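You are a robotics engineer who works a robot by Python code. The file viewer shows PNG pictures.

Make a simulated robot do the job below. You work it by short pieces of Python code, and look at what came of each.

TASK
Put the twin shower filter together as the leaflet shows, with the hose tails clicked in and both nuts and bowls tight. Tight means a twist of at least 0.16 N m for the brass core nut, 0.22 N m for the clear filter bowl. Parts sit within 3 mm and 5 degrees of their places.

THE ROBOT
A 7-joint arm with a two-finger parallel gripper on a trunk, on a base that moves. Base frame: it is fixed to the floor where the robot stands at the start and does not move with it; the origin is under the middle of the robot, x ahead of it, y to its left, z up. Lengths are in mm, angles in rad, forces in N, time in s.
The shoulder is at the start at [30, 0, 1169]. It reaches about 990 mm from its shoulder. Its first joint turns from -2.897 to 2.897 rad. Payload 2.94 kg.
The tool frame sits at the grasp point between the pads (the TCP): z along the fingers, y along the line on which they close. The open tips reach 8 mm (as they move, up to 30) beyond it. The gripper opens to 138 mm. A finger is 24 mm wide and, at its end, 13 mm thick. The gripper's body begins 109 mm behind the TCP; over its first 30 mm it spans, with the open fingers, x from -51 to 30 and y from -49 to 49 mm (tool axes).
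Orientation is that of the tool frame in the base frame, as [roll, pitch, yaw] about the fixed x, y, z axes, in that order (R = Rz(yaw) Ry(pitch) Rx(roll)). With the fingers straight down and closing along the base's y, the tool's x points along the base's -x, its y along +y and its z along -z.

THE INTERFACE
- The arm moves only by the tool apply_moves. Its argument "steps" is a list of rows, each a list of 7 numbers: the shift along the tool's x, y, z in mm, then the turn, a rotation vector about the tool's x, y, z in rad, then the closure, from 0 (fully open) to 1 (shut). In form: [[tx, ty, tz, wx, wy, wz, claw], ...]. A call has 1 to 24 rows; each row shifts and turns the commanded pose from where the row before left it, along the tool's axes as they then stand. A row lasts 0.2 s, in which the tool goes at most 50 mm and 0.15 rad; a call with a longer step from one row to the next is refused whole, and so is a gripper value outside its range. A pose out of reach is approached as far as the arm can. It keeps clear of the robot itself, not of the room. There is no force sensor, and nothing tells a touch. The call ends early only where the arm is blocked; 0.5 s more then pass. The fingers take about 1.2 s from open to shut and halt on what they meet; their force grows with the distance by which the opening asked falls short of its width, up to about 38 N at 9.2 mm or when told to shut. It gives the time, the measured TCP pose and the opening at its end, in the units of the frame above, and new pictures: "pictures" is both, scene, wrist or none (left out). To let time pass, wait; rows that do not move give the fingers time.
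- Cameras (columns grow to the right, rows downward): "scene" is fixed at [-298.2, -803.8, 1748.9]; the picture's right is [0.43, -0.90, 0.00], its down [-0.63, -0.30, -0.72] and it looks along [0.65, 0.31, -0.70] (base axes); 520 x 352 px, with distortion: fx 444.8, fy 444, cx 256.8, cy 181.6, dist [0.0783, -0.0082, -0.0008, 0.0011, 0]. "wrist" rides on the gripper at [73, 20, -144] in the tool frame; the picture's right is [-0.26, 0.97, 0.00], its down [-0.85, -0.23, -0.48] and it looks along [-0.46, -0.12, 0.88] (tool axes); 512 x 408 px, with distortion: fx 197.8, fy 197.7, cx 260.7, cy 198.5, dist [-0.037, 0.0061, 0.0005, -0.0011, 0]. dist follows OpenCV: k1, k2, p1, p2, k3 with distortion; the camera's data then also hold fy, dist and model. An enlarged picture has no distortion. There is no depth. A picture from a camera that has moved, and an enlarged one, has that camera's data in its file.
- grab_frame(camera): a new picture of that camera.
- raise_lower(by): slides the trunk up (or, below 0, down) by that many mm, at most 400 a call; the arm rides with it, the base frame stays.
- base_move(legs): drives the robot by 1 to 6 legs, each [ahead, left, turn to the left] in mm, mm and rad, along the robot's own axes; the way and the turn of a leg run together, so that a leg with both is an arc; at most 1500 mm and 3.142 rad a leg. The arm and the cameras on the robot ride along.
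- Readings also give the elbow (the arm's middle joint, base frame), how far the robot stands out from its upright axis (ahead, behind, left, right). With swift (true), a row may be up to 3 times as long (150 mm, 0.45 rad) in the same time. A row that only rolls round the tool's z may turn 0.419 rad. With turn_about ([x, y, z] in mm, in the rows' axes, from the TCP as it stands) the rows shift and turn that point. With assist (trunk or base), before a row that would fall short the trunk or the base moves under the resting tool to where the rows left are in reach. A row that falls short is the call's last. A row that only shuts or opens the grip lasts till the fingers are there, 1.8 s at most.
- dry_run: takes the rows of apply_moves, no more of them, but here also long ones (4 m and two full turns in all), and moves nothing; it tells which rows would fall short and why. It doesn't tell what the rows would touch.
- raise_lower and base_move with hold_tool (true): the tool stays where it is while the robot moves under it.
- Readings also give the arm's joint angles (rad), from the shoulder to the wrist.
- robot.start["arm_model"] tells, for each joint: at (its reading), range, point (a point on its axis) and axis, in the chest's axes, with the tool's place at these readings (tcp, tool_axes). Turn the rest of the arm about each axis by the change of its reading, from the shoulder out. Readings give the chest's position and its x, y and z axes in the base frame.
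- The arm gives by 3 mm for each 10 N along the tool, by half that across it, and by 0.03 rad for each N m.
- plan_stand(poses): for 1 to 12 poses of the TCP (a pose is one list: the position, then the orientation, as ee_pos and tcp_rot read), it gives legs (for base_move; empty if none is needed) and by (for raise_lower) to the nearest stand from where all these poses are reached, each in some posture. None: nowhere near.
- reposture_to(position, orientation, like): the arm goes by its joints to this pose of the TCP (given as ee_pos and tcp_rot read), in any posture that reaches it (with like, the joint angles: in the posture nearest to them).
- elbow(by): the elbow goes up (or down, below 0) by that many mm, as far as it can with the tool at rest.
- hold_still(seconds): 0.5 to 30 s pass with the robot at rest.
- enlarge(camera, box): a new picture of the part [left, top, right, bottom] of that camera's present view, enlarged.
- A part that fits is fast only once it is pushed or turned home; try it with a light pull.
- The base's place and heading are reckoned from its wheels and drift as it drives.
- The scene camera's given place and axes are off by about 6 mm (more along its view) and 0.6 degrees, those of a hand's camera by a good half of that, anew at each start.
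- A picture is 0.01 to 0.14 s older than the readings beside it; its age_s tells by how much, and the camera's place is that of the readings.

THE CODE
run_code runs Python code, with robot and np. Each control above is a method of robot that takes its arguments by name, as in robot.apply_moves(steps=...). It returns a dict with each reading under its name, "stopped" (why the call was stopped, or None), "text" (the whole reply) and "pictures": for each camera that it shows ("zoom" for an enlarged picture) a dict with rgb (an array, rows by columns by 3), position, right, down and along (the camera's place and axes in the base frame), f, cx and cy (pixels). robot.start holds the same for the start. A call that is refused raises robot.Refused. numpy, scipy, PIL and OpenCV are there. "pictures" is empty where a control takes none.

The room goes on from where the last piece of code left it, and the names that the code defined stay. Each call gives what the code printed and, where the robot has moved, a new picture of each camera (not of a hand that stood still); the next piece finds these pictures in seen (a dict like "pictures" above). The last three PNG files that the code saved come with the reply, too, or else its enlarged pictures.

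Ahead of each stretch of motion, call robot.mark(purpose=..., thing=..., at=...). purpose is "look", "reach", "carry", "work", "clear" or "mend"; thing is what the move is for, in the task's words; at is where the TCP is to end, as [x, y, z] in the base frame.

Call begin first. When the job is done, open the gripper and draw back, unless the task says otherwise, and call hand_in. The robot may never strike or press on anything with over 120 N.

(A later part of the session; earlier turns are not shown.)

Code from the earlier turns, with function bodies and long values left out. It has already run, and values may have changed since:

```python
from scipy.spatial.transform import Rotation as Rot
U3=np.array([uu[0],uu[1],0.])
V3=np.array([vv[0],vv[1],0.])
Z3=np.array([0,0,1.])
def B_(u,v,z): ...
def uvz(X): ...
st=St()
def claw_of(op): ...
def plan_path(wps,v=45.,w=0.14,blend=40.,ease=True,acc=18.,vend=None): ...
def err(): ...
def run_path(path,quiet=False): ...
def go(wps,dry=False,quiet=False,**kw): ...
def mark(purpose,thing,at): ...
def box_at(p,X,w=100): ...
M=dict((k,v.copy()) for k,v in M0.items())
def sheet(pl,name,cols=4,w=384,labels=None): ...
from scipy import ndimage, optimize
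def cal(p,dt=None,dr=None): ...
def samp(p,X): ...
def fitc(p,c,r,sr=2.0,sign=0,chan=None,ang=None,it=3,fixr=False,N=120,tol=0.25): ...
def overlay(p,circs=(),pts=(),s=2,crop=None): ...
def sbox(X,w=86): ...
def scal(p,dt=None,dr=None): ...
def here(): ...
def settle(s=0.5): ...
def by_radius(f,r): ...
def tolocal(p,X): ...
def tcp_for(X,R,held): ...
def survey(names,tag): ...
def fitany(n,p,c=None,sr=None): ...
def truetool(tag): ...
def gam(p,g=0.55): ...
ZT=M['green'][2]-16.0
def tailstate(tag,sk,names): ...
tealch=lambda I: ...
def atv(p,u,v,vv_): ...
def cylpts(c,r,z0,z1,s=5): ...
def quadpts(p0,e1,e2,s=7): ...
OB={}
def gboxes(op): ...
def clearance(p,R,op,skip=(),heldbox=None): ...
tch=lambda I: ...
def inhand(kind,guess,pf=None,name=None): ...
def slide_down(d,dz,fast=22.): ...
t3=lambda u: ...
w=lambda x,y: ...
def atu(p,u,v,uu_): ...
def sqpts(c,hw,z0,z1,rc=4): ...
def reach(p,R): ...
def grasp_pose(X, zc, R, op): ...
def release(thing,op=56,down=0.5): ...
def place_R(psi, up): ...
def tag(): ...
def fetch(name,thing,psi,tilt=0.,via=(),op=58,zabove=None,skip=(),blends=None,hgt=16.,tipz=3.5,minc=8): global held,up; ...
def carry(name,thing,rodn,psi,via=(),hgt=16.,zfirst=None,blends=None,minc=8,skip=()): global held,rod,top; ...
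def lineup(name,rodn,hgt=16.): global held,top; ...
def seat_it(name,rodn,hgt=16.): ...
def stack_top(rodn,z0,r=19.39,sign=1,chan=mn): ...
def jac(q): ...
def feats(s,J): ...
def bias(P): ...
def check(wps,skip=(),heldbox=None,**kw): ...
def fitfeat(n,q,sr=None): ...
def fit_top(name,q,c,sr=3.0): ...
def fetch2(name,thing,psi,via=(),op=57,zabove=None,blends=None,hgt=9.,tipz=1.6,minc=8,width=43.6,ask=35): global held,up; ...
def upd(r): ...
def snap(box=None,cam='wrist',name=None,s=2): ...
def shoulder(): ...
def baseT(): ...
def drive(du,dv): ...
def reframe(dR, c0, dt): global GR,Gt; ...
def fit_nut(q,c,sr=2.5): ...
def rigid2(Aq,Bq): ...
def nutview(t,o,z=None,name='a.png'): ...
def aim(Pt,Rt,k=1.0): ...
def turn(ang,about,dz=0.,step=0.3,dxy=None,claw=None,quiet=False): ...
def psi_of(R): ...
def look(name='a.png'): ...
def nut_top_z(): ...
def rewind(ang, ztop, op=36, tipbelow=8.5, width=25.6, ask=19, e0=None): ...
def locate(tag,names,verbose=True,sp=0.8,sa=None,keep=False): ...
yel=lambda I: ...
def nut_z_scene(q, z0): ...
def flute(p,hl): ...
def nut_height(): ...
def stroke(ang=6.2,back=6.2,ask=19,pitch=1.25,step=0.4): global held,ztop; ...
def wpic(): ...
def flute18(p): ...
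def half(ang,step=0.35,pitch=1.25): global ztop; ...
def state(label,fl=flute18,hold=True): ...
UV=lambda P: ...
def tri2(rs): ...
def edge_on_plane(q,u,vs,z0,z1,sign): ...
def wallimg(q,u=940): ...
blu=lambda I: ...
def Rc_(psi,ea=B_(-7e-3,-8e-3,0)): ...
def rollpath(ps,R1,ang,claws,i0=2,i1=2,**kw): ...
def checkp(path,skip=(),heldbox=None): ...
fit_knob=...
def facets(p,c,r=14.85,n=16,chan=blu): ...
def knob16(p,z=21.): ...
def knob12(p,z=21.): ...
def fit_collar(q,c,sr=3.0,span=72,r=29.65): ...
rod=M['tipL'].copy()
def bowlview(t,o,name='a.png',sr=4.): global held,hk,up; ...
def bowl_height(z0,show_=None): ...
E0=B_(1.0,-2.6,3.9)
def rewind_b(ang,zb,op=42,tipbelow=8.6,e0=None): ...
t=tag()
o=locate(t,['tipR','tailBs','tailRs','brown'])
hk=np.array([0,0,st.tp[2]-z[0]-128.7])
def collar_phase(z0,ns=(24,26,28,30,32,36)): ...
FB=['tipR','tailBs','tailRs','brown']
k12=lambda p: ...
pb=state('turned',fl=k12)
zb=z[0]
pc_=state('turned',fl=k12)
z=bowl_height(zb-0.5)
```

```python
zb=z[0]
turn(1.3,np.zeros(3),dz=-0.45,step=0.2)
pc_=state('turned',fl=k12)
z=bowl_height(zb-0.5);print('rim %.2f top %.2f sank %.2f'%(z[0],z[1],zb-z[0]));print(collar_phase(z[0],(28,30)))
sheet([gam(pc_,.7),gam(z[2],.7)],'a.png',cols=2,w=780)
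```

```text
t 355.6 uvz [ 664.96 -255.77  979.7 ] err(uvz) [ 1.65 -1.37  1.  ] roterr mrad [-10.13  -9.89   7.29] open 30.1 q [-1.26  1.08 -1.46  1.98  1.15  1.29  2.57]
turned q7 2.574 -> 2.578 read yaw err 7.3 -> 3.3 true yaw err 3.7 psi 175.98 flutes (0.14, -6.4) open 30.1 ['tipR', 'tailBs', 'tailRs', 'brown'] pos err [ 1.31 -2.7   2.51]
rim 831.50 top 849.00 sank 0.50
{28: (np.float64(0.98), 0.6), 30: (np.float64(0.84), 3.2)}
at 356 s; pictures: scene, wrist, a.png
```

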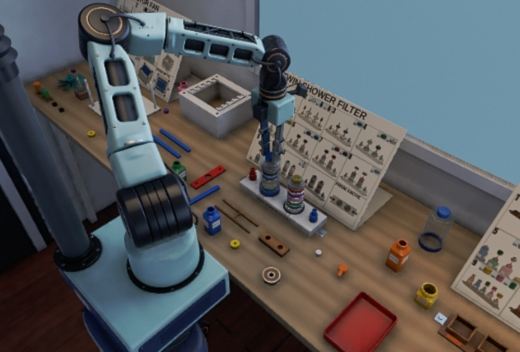

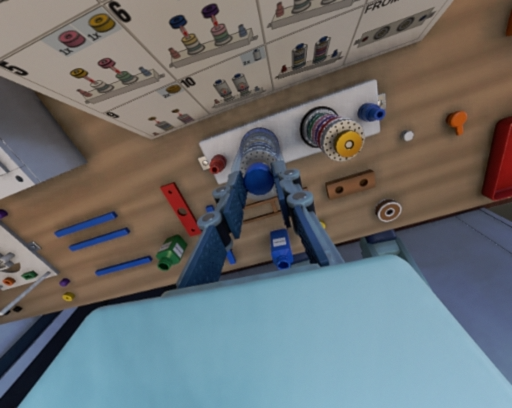

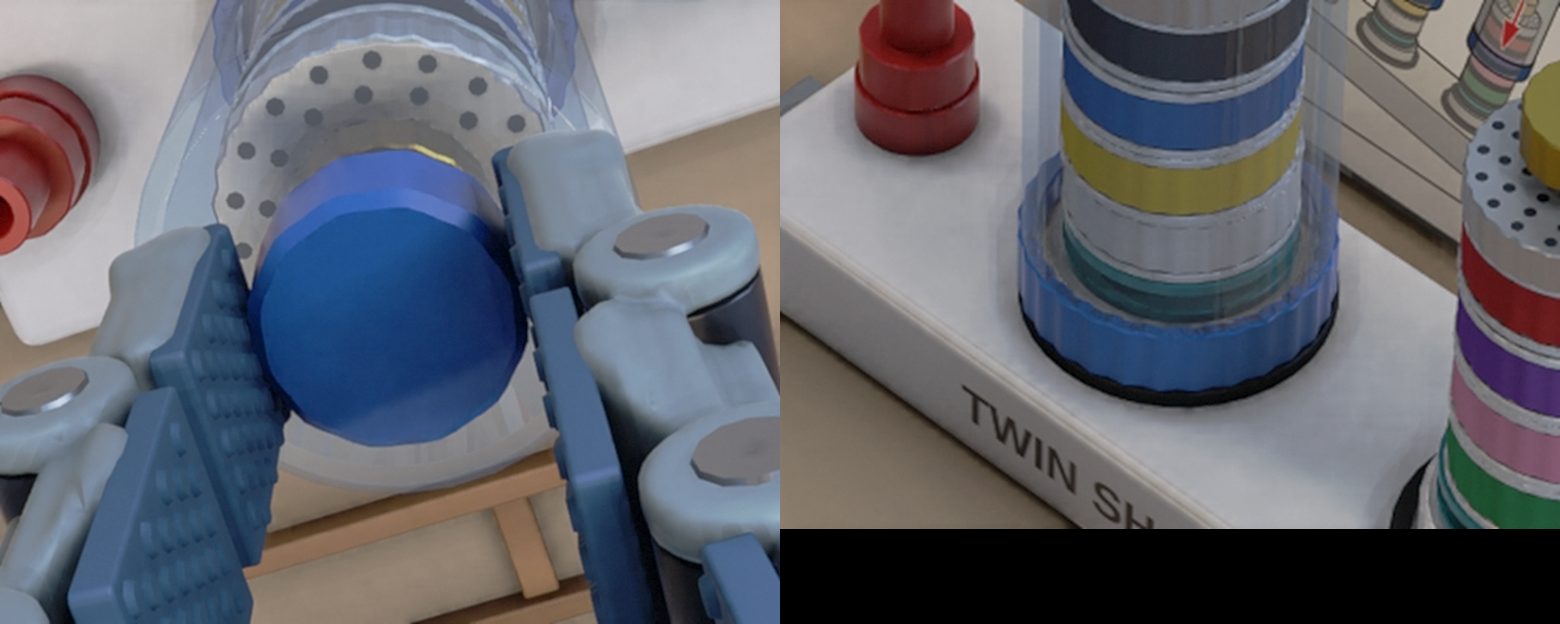

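```python
zb=z[0];mark('work','clear filter bowl',st.tp-[0,0,0.5])
rewind_b(3.5,zb,e0=B_(1.3,-2.7,2.8))
run_path([(st.cp,st.cR,1.0)],quiet=True)
pa=state('gripped',fl=k12,hold=False);print(collar_phase(zb,(28,30)))
turn(0.9,np.zeros(3),dz=-0.45,step=0.18)
pb=state('turned',fl=k12)
z=bowl_height(zb-0.4);print('rim %.2f top %.2f sank %.2f'%(z[0],z[1],zb-z[0]));print(collar_phase(z[0],(28,30)))
sheet([gam(pb,.7),gam(z[2],.7)],'a.png',cols=2,w=780)
```

```text
t 359.3 uvz [ 664.73 -256.59  980.2 ] err(uvz) [ 1.51 -2.2   0.85] roterr mrad [-9.38 -3.66  8.32] open 41.3 q [-0.97  0.57 -0.87  1.97  0.57  0.86 -0.51]
gripped q7 -0.513 -> -0.513 read yaw err 7.3 -> 7.3 true yaw err 8.8 psi 16.81 flutes (0.15, 13.8) open 29.8 ['tipR', 'tailBs', 'tailRs'] pos err [ 1.51 -2.74  1.69]
{28: (np.float64(0.99), 0.6), 30: (np.float64(0.97), 3.5)}
t 361.9 uvz [ 666.26 -255.83  980.3 ] err(uvz) [ 3.04 -1.43  1.4 ] roterr mrad [-8.15 -8.01 18.3 ] open 29.8 q [-1.1   0.68 -1.06  1.97  0.75  0.94  0.23]
turned q7 0.234 -> 0.236 read yaw err 18.3 -> 18.3 true yaw err 20.4 psi -34.10 flutes (0.15, -13.3) open 29.8 ['tailRs', 'brown'] pos err [ 3.22 -4.08  1.74]
rim 831.40 top 848.90 sank 0.10
{28: (np.float64(1.28), 2.2), 30: (np.float64(1.13), 4.9)}
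at 362 s; pictures: scene, wrist, a.png
```

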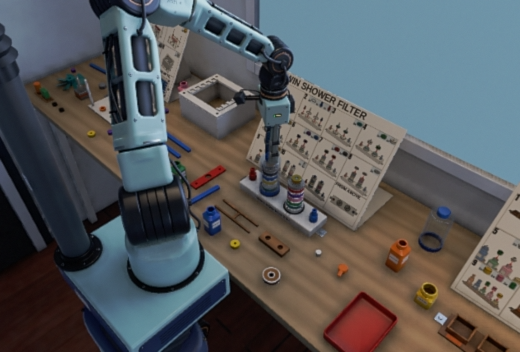

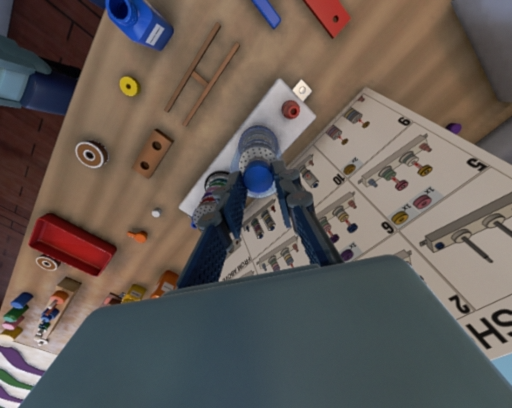

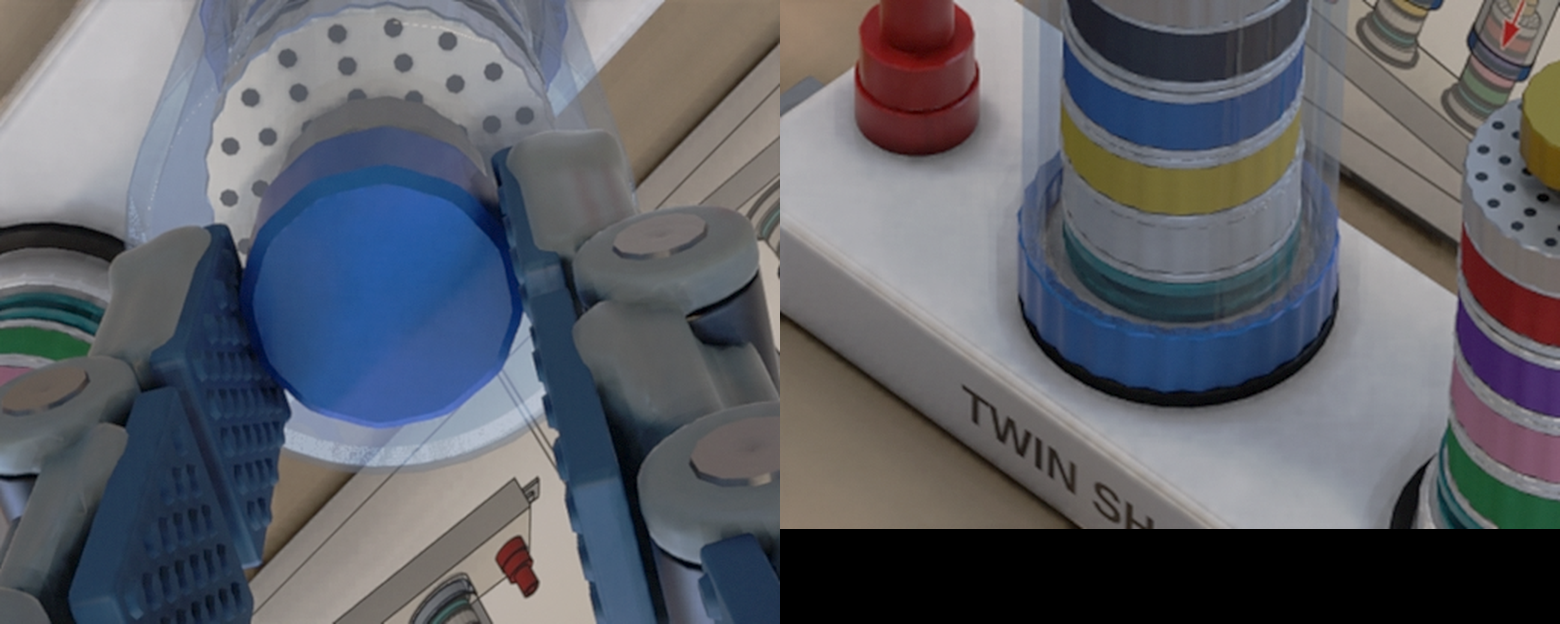

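```python
mark('clear','clear filter bowl',st.tp+[0,0,35])
run_path([(st.cp,st.cR,claw_of(46))],quiet=True)
pe=state('open',fl=k12,hold=False)
z=bowl_height(831.4);print('rim %.2f'%z[0],collar_phase(z[0],(28,30)))
OB.pop('bowl1',None);OB['bowlL']=np.vstack([cylpts(M['tipL'],29.5,830,947.6),cylpts(M['tipL'],15,947,962)])
b2=M['bowl2'];s1=scal(snap(sbox(np.r_[b2[:2],860],86),cam='scene'))
g=fitc(s1,np.r_[b2[:2],928.6],14.85,sr=3,sign=-1,chan=lambda I:I[...,2]+I[...,1],tol=0.3);print(uvz(g['c']),g['r'],g['n'])
f2=fit_collar(s1,np.r_[b2[:2],800.75],4);print(uvz(f2['c']),f2['n'])
sheet([gam(pe,.7),overlay(gam(s1,.7),[(f2['c'],29.65),(np.r_[f2['c'][:2],928.6],14.85)])],'a.png',cols=2,w=780)
```

```text
open q7 0.243 -> 0.243 read yaw err 13.3 -> 13.3 true yaw err 14.6 psi -34.43 flutes (0.15, -13.3) open 45.7 ['tailRs', 'brown'] pos err [ 2.22 -2.85  1.89]
rim 831.35 {28: (np.float64(1.2), 2.3), 30: (np.float64(1.04), 5.0)}
[ 835.66 -674.75  928.6 ] 14.335220635612085 0.65
[ 836.96 -674.5   800.75] 1.0
at 363 s; pictures: scene, wrist, a.png
```

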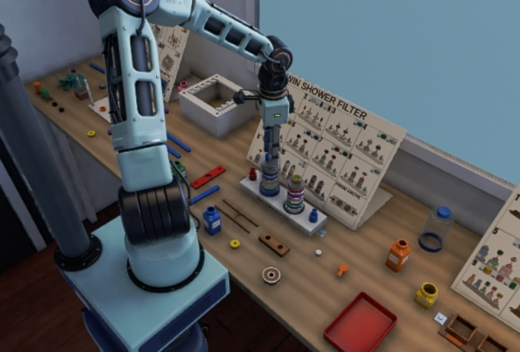

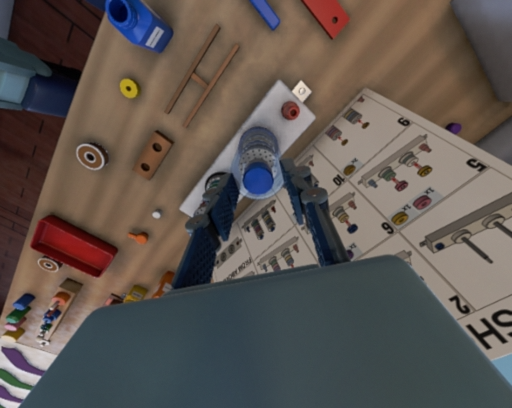

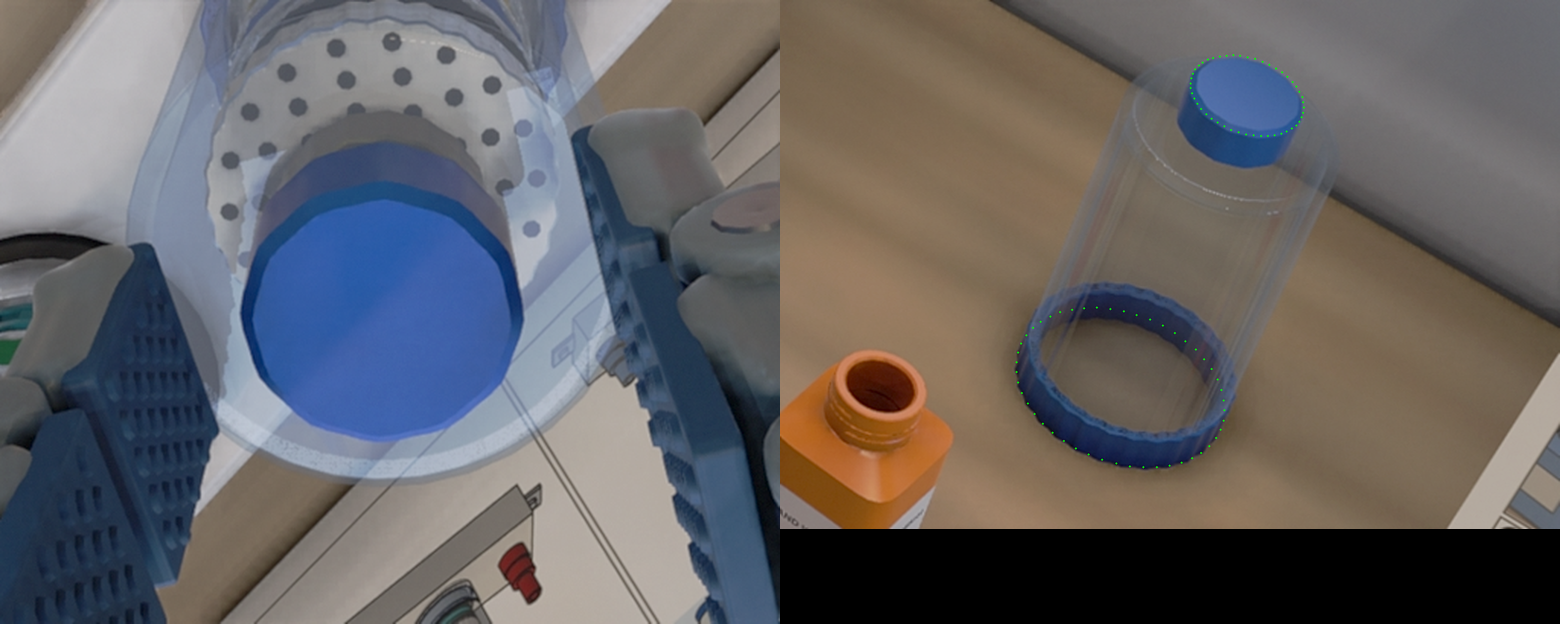

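```python
mark('work','clear filter bowl',st.tp)
run_path([(st.cp,st.cR,1.0)],quiet=True)
pa=state('gripped',fl=k12,hold=False)
turn(0.22,np.zeros(3),dz=0,step=0.055)
pb=state('snug',fl=k12)
z=bowl_height(831.4);print('rim %.2f'%z[0],collar_phase(z[0],(28,30)))
```

```text
gripped q7 0.244 -> 0.244 read yaw err 10.3 -> 10.3 true yaw err 11.6 psi -34.60 flutes (0.15, -13.9) open 29.7 ['tailRs', 'brown'] pos err [ 2.24 -3.44  1.85]
t 365.0 uvz [ 664.75 -256.37  980.8 ] err(uvz) [ 1.54 -1.98  1.9 ] roterr mrad [-10.68  -8.34  29.3 ] open 30.0 q [-1.13  0.72 -1.11  1.98  0.8   0.97  0.41]
snug q7 0.410 -> 0.414 read yaw err 29.3 -> 27.3 true yaw err 28.0 psi -46.26 flutes (0.13, 5.7) open 30.0 ['tailRs', 'brown'] pos err [ 1.9  -3.34  1.87]
rim 831.35 {28: (np.float64(1.17), 2.1), 30: (np.float64(1.05), 4.8)}
at 365 s; pictures: scene, wrist, 1285_zoom.png, 1286_zoom.png, 1287_zoom.png
```

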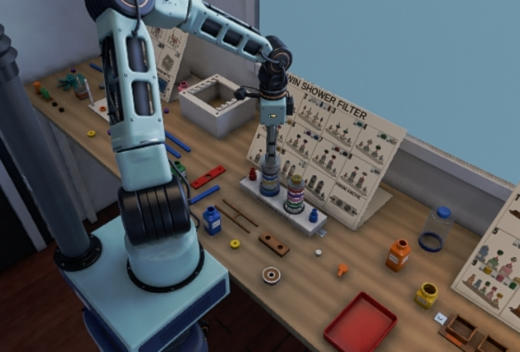

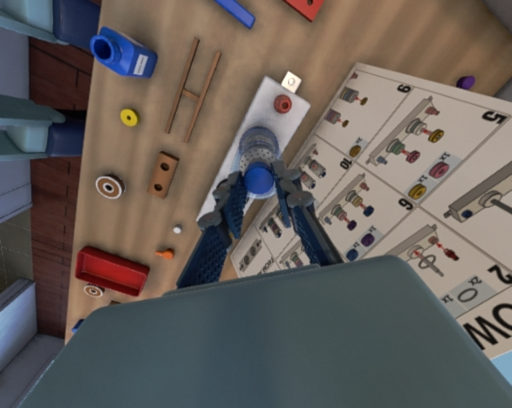

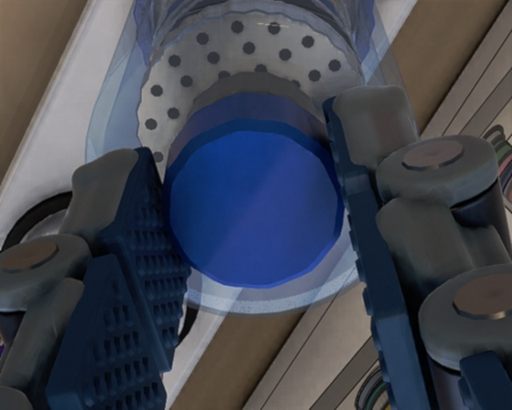

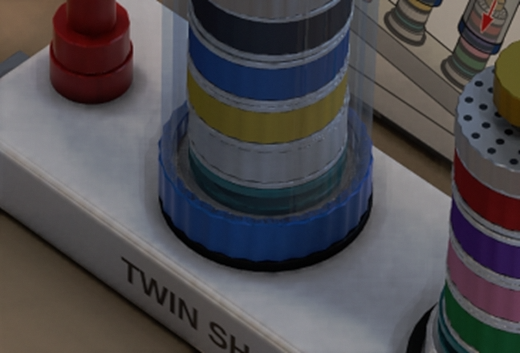

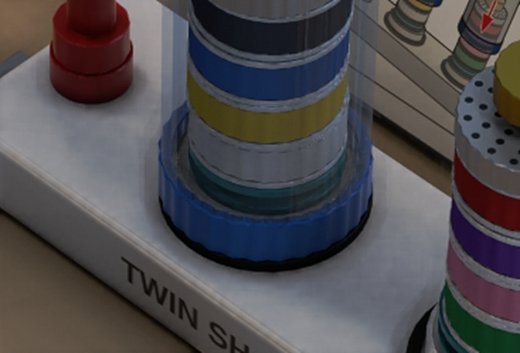

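```python
M['bowl2']=B_(836.2,-674.5,812);OB['bowl2']=cylpts(M['bowl2'],30,800,930)
G=np.r_[M['bowl2'][:2],950.]-B_(5,-1.0,0);a=st.cp.copy()
mark('clear','clear filter bowl',a+[0,0,40])
run_path([(a,st.cR,claw_of(46))],quiet=True);print('yaw err after opening %.1f'%(err()[1][2]*1000))
wps=[(a+[0,0,40],Rc_(-38),claw_of(46)),(B_(735,-540,1012),Rc_(20),claw_of(48)),(G*[1,1,0]+[0,0,996],Rc_(50),claw_of(48)),(G,Rc_(58),claw_of(48))]
bl=[16,80,22]
c=check(wps,skip=('bowlL','stackL','rodL','bowl2'),blend=bl,w=0.147)
path=plan_path(wps,blend=bl,w=0.147)
for p_,R_,c_ in path: print(uvz(p_).round(),round(psi_of(R_)),clearance(p_,R_,46,('stackL','rodL'))[:2],end='; ')
if c>18:
    mark('reach','clear filter bowl',G)
    run_path(path);settle();pf=here()
    kc=np.r_[M['bowl2'][:2],928.6];pw=snap(box_at(cal(pf),kc,86));g=fit_knob(pw,kc,4.)
    print('knob',uvz(g['c']),g['r'],g['n'],'local',tolocal(pw,g['c']),'hand tilt',uvz(-st.tR[:,2])*1000,facets(pw,g['c'],g['r'],12))
    q=snap(box_at(cal(pf),kc-[0,0,20],120))
    sheet([overlay(gam(q,.7),[(g['c'],14.85),(np.r_[g['c'][:2],813.2],29.5)],s=2)],'a.png',cols=1,w=900)
```

```text
yaw err after opening 11.3
  check: 16 rows; nearest (45.6, 'stackR', 8, 1, array([ 663., -254.,  988.])) | every row is in reach
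[ 663. -254.  988.] -46 (7.0, 'bowlL'); [ 663. -255. 1010.] -40 (18.9, 'bowlL'); [ 670. -283. 1018.] -32 (26.1, 'bowlL'); [ 680. -323. 1017.] -24 (31.5, 'bowlL'); [ 690. -362. 1016.] -16 (46.4, 'stackR'); [ 700. -402. 1015.] -8 (46.4, 'stackR'); [ 710. -441. 1014.] 0 (60.5, 'stackR'); [ 720. -480. 1013.] 8 (86.1, 'leaflet'); [ 734. -519. 1012.] 16 (76.8, 'leaflet'); [ 751. -556. 1009.] 24 (72.6, 'leaflet'); [ 773. -592. 1006.] 32 (59.3, 'bowl2'); [ 797. -626. 1002.] 39 (41.0, 'bowl2'); [ 822. -660.  997.] 47 (36.5, 'bowl2'); [ 831. -673.  979.] 53 (18.3, 'bowl2'); [ 831. -673.  959.] 57 (0.0, 'bowl2'); [ 831. -673.  950.] 58 (0.0, 'bowl2'); t 369.6 uvz [ 836.77 -674.61  956.5 ] err(uvz) [ 5.57 -1.11  6.5 ] roterr mrad [-11.76  -4.37   8.73] open 46.8 q [ 0.22  1.12 -0.6   0.86  0.56  1.29 -1.72]
  cam-TCP [ 835.41 -673.84  957.7 ] err [ 4.21 -0.34  7.7 ] rot mrad [-9.73 -4.29  6.66] open 46.8
knob [ 833.22 -672.67  928.6 ] 14.78766823558681 1.0 local [ 0.02  2.43 29.11] hand tilt [  3.72   2.77 999.99] (0.14, -11.1)
at 370 s; pictures: scene, wrist, a.png
```

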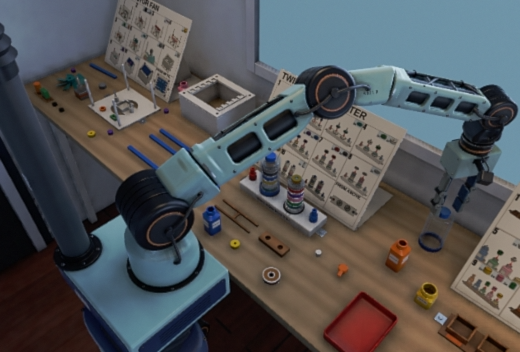

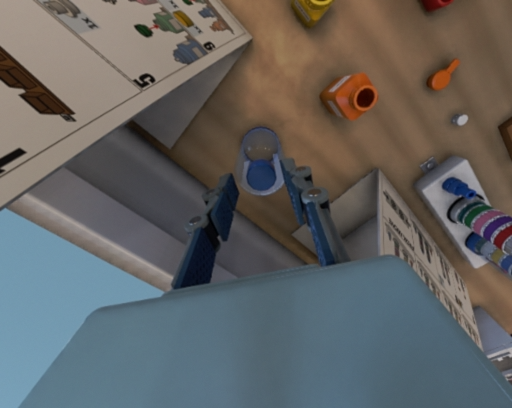

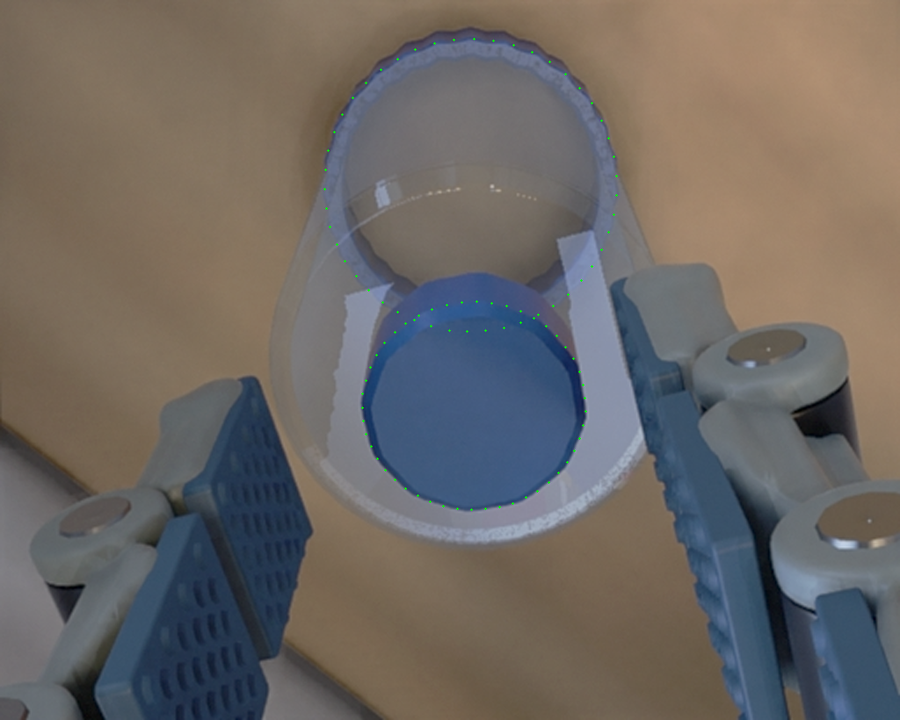

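```python
d=3.9
P=st.cp+st.tR@np.array([0.3,2.43,8.3]);Rg=st.cR@Rot.from_euler('z',np.radians(d)).as_matrix();Rm=st.cR@Rot.from_euler('z',np.radians(d)*.55).as_matrix()
mark('reach','clear filter bowl',P+st.e)
run_path([(st.cp+(P-st.cp)*[.8,.8,.5],Rm,claw_of(43)),(P,Rg,claw_of(39)),(P,Rg,claw_of(39)),(P,Rg,claw_of(22))])
pf=here();kc=g['c'];pw=snap(box_at(cal(pf),kc,86));g=fit_knob(pw,kc,3.);hk=tolocal(pw,g['c'])
bot=np.r_[g['c'][:2],ZT];qc=snap(box_at(cal(pf),bot,86));f=fit_collar(qc,bot,2.);held=tolocal(qc,f['c']);up=(hk-held)/np.linalg.norm(hk-held)
print('knob',hk,g['r'],g['n'],'collar',held,f['n'],'up',up*1000,knob12(pw))
sheet([overlay(gam(pw,.7),[(g['c'],14.85)],s=2),overlay(gam(qc,.7),[(f['c'],29.65)],s=2)],'a.png',cols=2,w=780)
rod=M['tipR'].copy();c_=st.claw
Rn=Rot.from_rotvec(B_(6e-3,8e-3,0)).as_matrix()@place_R(np.radians(159),up)
H=tcp_for(np.r_[rod[:2],930.],place_R(np.radians(159),up),held)-B_(0.0,-2.7,4.0)
a=st.cp.copy()
wps=[(a+B_(-2,0,30),Rc_(58),c_),(B_(785,-625,1075),Rc_(80),c_),(B_(690,-470,1104),Rc_(125),c_),(H*[1,1,0]+[0,0,1104],Rc_(152),c_),(H,Rn,c_)]
bl=[15,60,60,14];hb=(held+[-30,-30,-130],held+[30,30,0])
c=check(wps,skip=('bowl2','stackR','rodR'),heldbox=hb,blend=bl,w=0.147)
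for p_,R_,_ in plan_path(wps,blend=bl,w=0.147): print(uvz(p_+R_@held).round(),round(psi_of(R_)),clearance(p_,R_,30,('bowl2',),hb)[:2],end='; ')
```

```text
t 371.3 uvz [ 834.01 -671.99  949.8 ] err(uvz) [5.07 0.51 8.09] roterr mrad [-10.33  -2.43   9.79] open 29.6 q [ 0.21  1.13 -0.61  0.89  0.57  1.26 -1.66]
  cam-TCP [ 834.08 -671.65  948.37] err [5.14 0.85 6.67] rot mrad [-10.91  -1.25  10.64] open 29.6
knob [ 0.4   0.05 19.77] 14.751181163212326 0.75 collar [ -2.23  -1.28 148.4 ] 0.7666666666666667 up [  20.5    10.28 -999.74] (0.15, -14.5)
  check: 16 rows; nearest (21.7, 'bowlL', 12, 14, array([ 664., -348., 1097.])) | every row is in reach
[ 829. -670.  805.] 56 (50.2, 'wall'); [ 824. -666.  833.] 60 (55.0, 'orangeB'); [ 809. -649.  869.] 68 (39.8, 'orangeB'); [ 794. -630.  902.] 76 (35.5, 'orangeB'); [ 778. -608.  924.] 83 (41.1, 'orangeB'); [ 761. -582.  934.] 91 (41.5, 'leaflet'); [ 744. -554.  939.] 99 (37.8, 'leaflet'); [ 726. -527.  944.] 107 (50.6, 'leaflet'); [ 709. -499.  949.] 116 (58.7, 'leaflet'); [ 694. -469.  953.] 124 (64.8, 'stackR'); [ 682. -436.  955.] 132 (29.9, 'stackR'); [ 674. -401.  956.] 140 (15.8, 'stackR'); [ 666. -365.  956.] 148 (15.5, 'stackR'); [ 662. -346.  948.] 154 (8.2, 'stackR'); [ 663. -347.  933.] 157 (0.0, 'rodR'); [ 663. -348.  926.] 159 (0.0, 'rodR');
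at 371 s; pictures: scene, wrist, a.png
```

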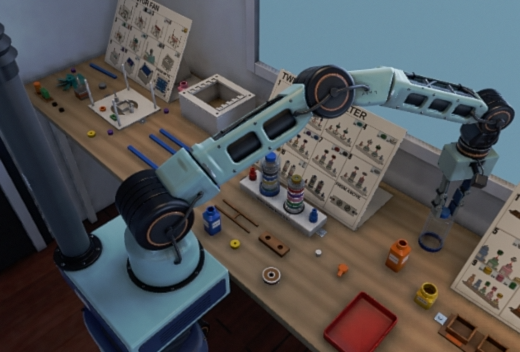

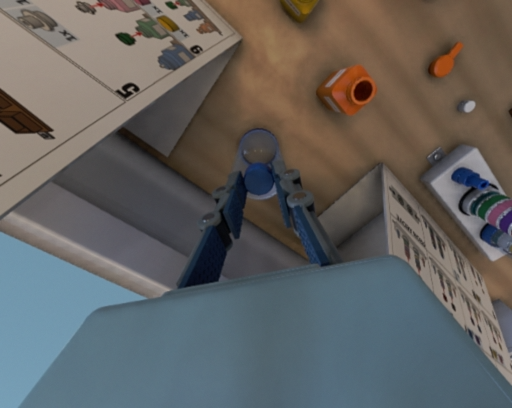

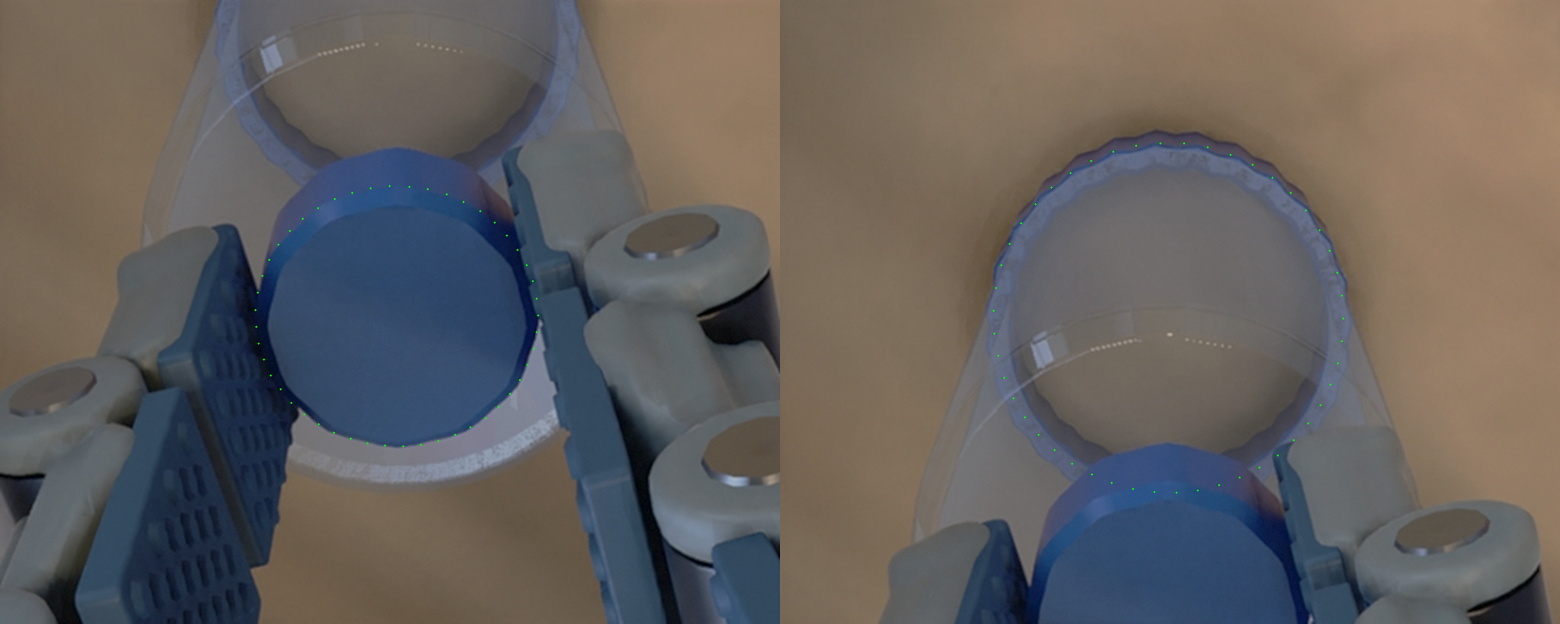

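```python
up=st.tR.T@Z3;held=hk-128.65*up;print(held,up)
Rn=Rot.from_rotvec(B_(6e-3,8e-3,0)).as_matrix()@place_R(np.radians(159),up)
H=tcp_for(np.r_[rod[:2],931.],place_R(np.radians(159),up),held)-B_(0.0,-2.7,4.0)
wps=[(a+B_(-2,0,30),Rc_(57),c_),(B_(785,-625,1075),Rc_(72),c_),(B_(690,-470,1106),Rc_(102),c_),(H*[1,1,0]+[0,0,1106],Rc_(139),c_),(H,Rn,c_)]
bl=[15,60,60,14];hb=(held+[-30,-30,-130],held+[30,30,0])
c=check(wps,skip=('bowl2','stackR','rodR'),heldbox=hb,blend=bl,w=0.147)
for p_,R_,_ in plan_path(wps,blend=bl,w=0.147): print(uvz(p_+R_@held).round(),round(psi_of(R_)),end='; ')
if c>15:
    mark('carry','clear filter bowl',H)
    go(wps,blend=bl,w=0.147);settle()
    t=tag();o=locate(t,['tipR','tailBs','tailRs','brown']);g,f,f2=bowlview(t,o,sr=2.0)
```

```text
[ -0.52  -0.37 148.42] [ 0.01  0.   -1.  ]
  check: 17 rows; nearest (20.2, 'bowlL', 12, 14, array([ 664., -348., 1094.])) | every row is in reach
[ 828. -671.  806.] 55; [ 822. -666.  834.] 59; [ 807. -649.  872.] 64; [ 790. -628.  905.] 70; [ 771. -600.  927.] 76; [ 749. -565.  938.] 83; [ 726. -528.  946.] 91; [ 704. -492.  952.] 98; [ 689. -459.  956.] 105; [ 681. -430.  958.] 114; [ 675. -402.  958.] 122; [ 669. -375.  958.] 130; [ 663. -349.  957.] 139; [ 663. -347.  945.] 147; [ 663. -347.  936.] 153; [ 663. -347.  930.] 157; [ 663. -348.  927.] 159; t 375.0 uvz [ 665.42 -347.77 1077.5 ] err(uvz) [1.52 0.38 2.08] roterr mrad [-4.63 -6.21  3.91] open 29.6 q [-0.36  0.24 -0.33  1.92  0.09  0.99 -2.8 ]
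  s104 ['tipR', 'tailBs', 'tailRs', 'brown'] cost 2.6 corr [ 0.94 -1.33  0.32] [ 0.29 -0.39  2.43] | true TCP [ 666.03 -349.15 1077.99] servo err [ 2.13 -1.    2.57] mrad [-5.62 -6.79  2.45]
  knob-rod [   2.09    1.73 1058.22] r 14.77 n 0.64 | collar-rod [  2.     2.09 929.57] n 0.92 | scene [  1.96   1.83 930.37] n 0.94 | tilt mrad [ 0.66 -2.78]
  in hand: knob [ 0.37  0.03 19.77] collar [ -0.59  -0.7  148.42] facets (0.14, -14.7)
at 376 s; pictures: scene, wrist, a.png
```

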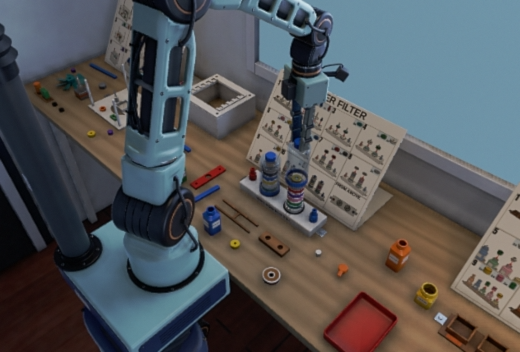

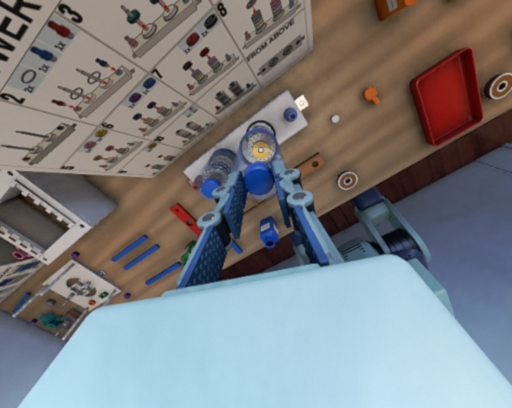

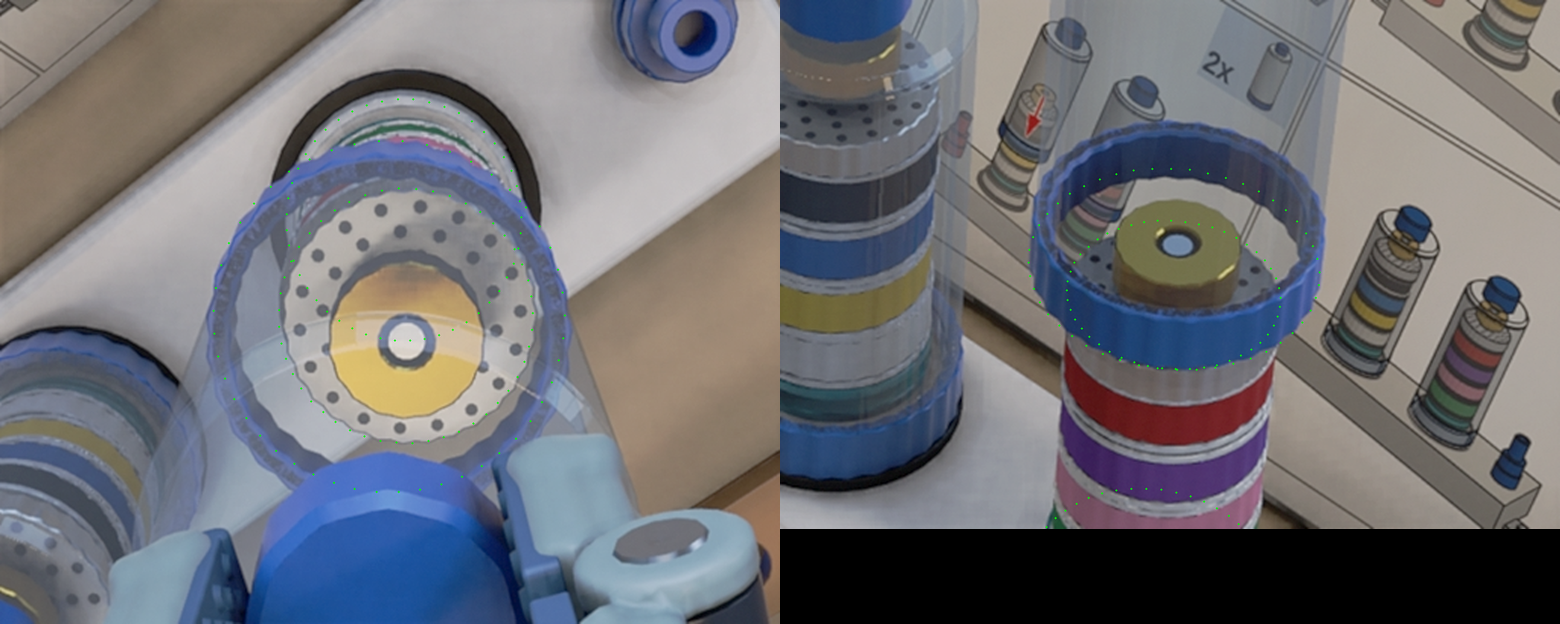

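```python
hk=st.tR.T@(g['c']-st.tp);held=st.tR.T@(f['c']-st.tp)
d=np.r_[rod[:2],f['c'][2]]-f['c'];a=st.cp.copy()
P1=a+d*0.95+[0,0,-3];P2=a+d+B_(-0.3,0.9,0)+[0,0,844.5-f['c'][2]]
mark('carry','clear filter bowl',P2+st.e)
go([(P1,st.cR,st.claw),(P2,st.cR,st.claw)],blend=1.5,v=16,acc=5.5);settle()
t=tag();o=locate(t,['tailBs','tailRs','brown']);g,f,f2=bowlview(t,o,sr=2.0)
```

```text
t 377.7 uvz [ 663.97 -350.53  993.  ] err(uvz) [ 2.37 -1.19  2.64] roterr mrad [-6.13 -4.58  9.91] open 29.6 q [-0.35  0.38 -0.34  2.02  0.17  0.77 -2.88]
  s105 ['tailBs', 'tailRs', 'brown'] cost 2.5 corr [-0.4   1.19  0.48] [0.89 0.73 2.73] | true TCP [ 664.29 -352.44  992.94] servo err [ 2.7  -3.1   2.58] mrad [-5.46 -5.42 10.02]
  knob-rod [  0.33  -1.59 973.17] r 14.77 n 0.72 | collar-rod [  0.65  -1.32 844.52] n 0.86 | scene [  0.28  -1.23 845.32] n 0.88 | tilt mrad [-2.47 -2.04]
  in hand: knob [ 0.4   0.06 19.77] collar [  0.02  -0.77 148.42] facets (0.15, -14.8)
at 378 s; pictures: scene, wrist, a.png
```

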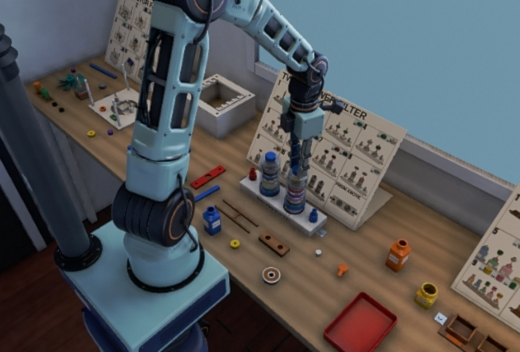

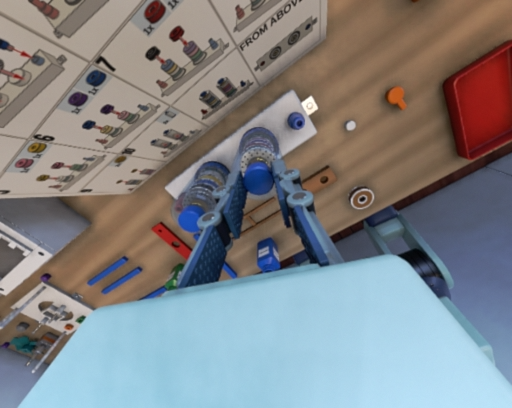

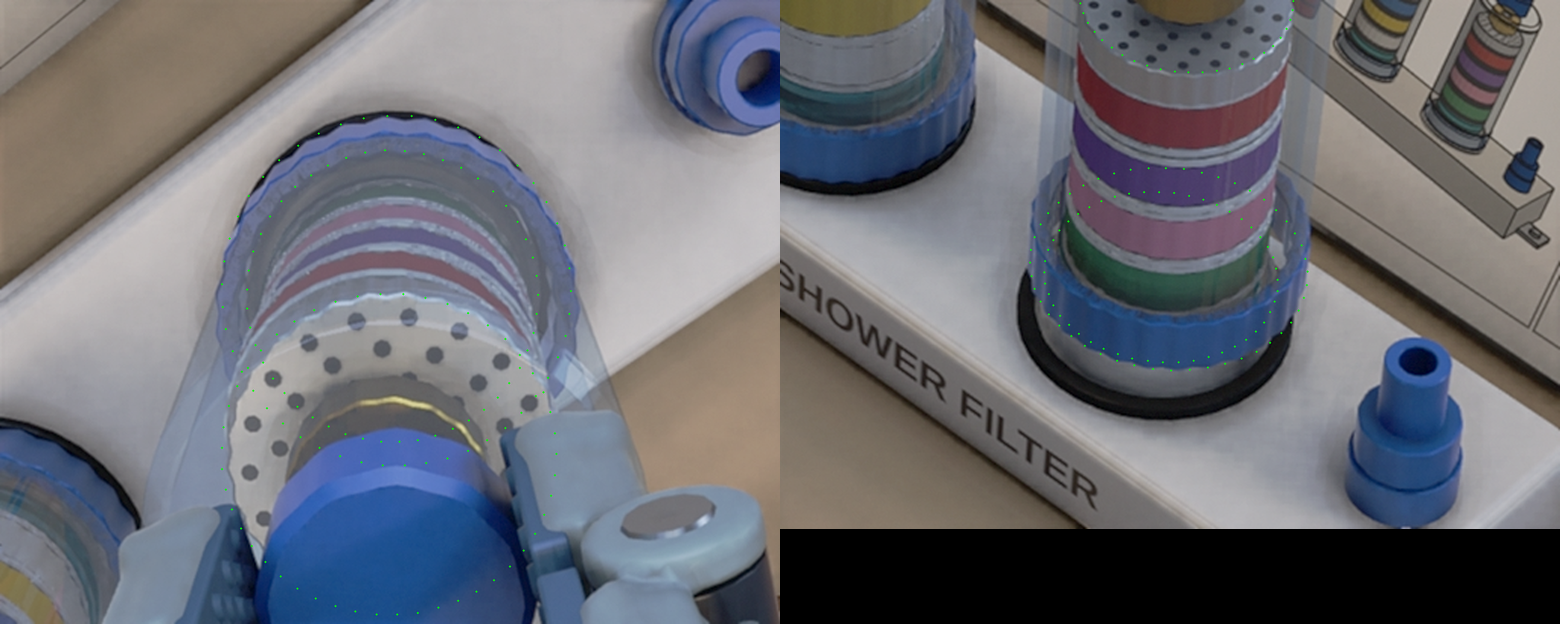

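```python
hk=st.tR.T@(g['c']-st.tp);held=st.tR.T@(f['c']-st.tp);E0=st.e.copy()
d=B_(-0.6,1.3,0);a=st.cp.copy()
mark('carry','clear filter bowl',a+d+st.e-[0,0,5.3])
run_path([(a+d*kx+[0,0,-dz],st.cR,st.claw) for kx,dz in((1,1.2),(1,3.0),(1,5.5),(1,7.5),(1,8.5))]);settle()
t=tag();o=locate(t,['tailBs','tailRs','brown']);g,f,f2=bowlview(t,o,sr=2.0)
zb=bowl_height(839.3)[0];print('rim',zb)
```

```text
t 379.3 uvz [ 664.72 -348.77  987.7 ] err(uvz) [ 3.72 -0.73  5.84] roterr mrad [-6.84 -6.45  9.9 ] open 29.6 q [-0.35  0.39 -0.33  2.02  0.17  0.76 -2.88]
  s106 ['tailBs', 'tailRs', 'brown'] cost 1.8 corr [0.29 1.19 0.12] [ 0.76  0.27 -0.15] | true TCP [ 663.93 -350.87  988.12] servo err [ 2.93 -2.83  6.27] mrad [-6.89 -6.85  9.96]
  knob-rod [  0.09  -0.06 968.35] r 14.75 n 0.70 | collar-rod [  0.36  -0.39 839.7 ] n 0.90 | scene [ -0.22  -0.52 840.5 ] n 0.89 | tilt mrad [-2.06  2.6 ]
  in hand: knob [ 0.49  0.04 19.77] collar [  0.04  -0.32 148.42] facets (0.14, -14.5)
rim 838.9999999999923
at 380 s; pictures: scene, wrist, a.png
```

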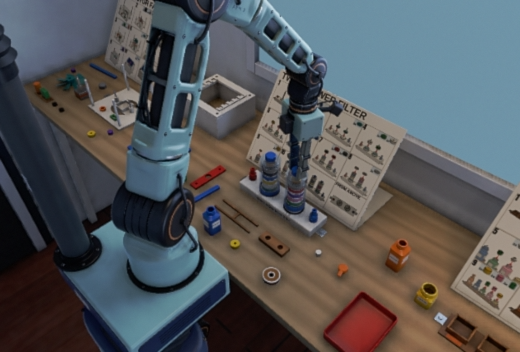

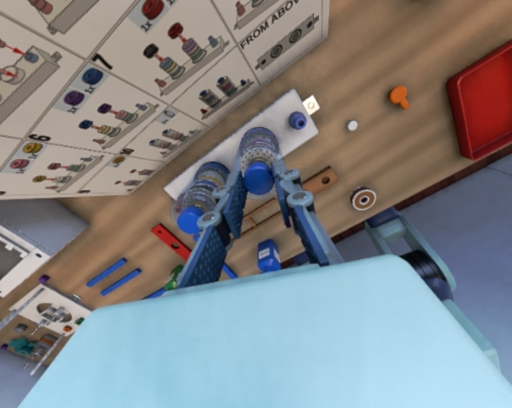

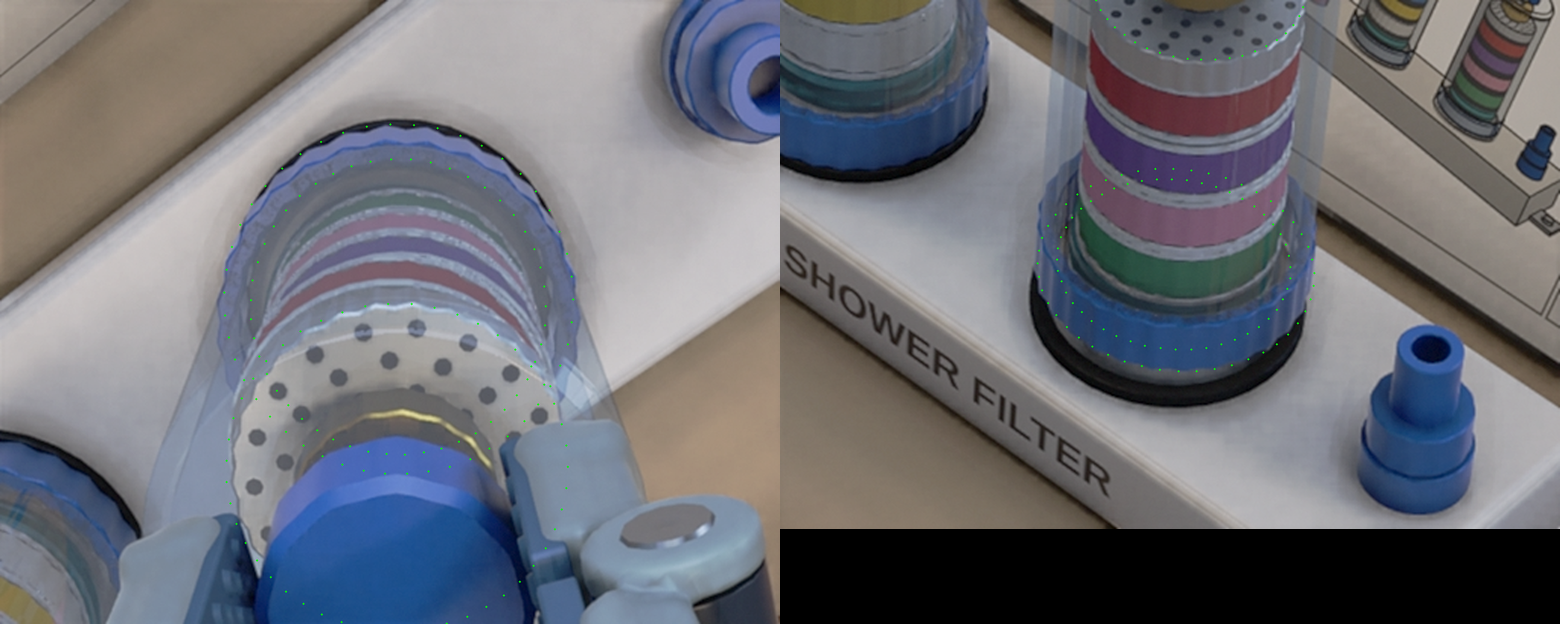

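```python
FB=['tailBs','tailRs','brown'];FEAT=FB
mark('work','clear filter bowl',st.tp-[0,0,7.6])
turn(6.45,np.array([0.35,-0.1,0]),dz=-2.5,step=0.38)
z=bowl_height(zb-2.5)[0];print('rim %.2f sank %.2f'%(z,zb-z))
if 2.0<zb-z<3.0:
    zb=z
    rewind_b(6.45,zb,e0=B_(2.5,-2.9,2.8))
    run_path([(st.cp,st.cR,claw_of(22))],quiet=True);print('open',st.open,knob12(wpic(),22))
    turn(6.45,np.zeros(3),dz=-2.6-0.4,step=0.38)
    z=bowl_height(zb-2.5)[0];print('rim %.2f sank %.2f'%(z,zb-z));zb=z
t=tag();o=locate(t,FB);hk=np.array([0,0,st.tp[2]-z-128.9]);held=hk+[0,0,128.65];g,f,f2=bowlview(t,o,sr=1.5)
```

```text
t 383.8 uvz [ 664.68 -349.53  984.3 ] err(uvz) [ 3.67 -1.55  4.94] roterr mrad [-5.33 -7.7   8.72] open 29.6 q [-1.09  1.14 -1.54  2.03  1.19  1.35  2.77]
rim 836.60 sank 2.40
t 388.4 uvz [ 664.24 -348.63  986.9 ] err(uvz) [ 2.37 -0.37  2.45] roterr mrad [-5.67 -9.04 11.9 ] open 41.5 q [-0.35  0.38 -0.33  2.03  0.17  0.75 -2.88]
open 30.0 (0.13, -5.1)
t 393.2 uvz [ 664.37 -348.69  984.4 ] err(uvz) [ 2.5  -0.43  2.95] roterr mrad [-4.49 -8.19  1.73] open 30.0 q [-1.09  1.14 -1.54  2.03  1.19  1.35  2.77]
rim 833.80 sank 2.80
  s107 ['tailBs', 'brown'] cost 2.7 corr [ 1.09  0.23 -0.16] [-0.02 -0.57  7.87] | true TCP [ 664.16 -350.87  983.86] servo err [ 2.29 -2.62  2.41] mrad [-6.72 -8.07 10.94]
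  knob-rod [  0.37  -0.16 962.7 ] r 14.77 n 0.72 | collar-rod [  0.22  -0.41 834.06] n 0.90 | scene [ -0.86  -0.65 834.86] n 0.97 | tilt mrad [1.23 1.94]
  in hand: knob [ 0.55  0.03 21.17] collar [ -0.49  -0.01 149.81] facets (0.14, -5.2)
at 393 s; pictures: scene, wrist, a.png
```

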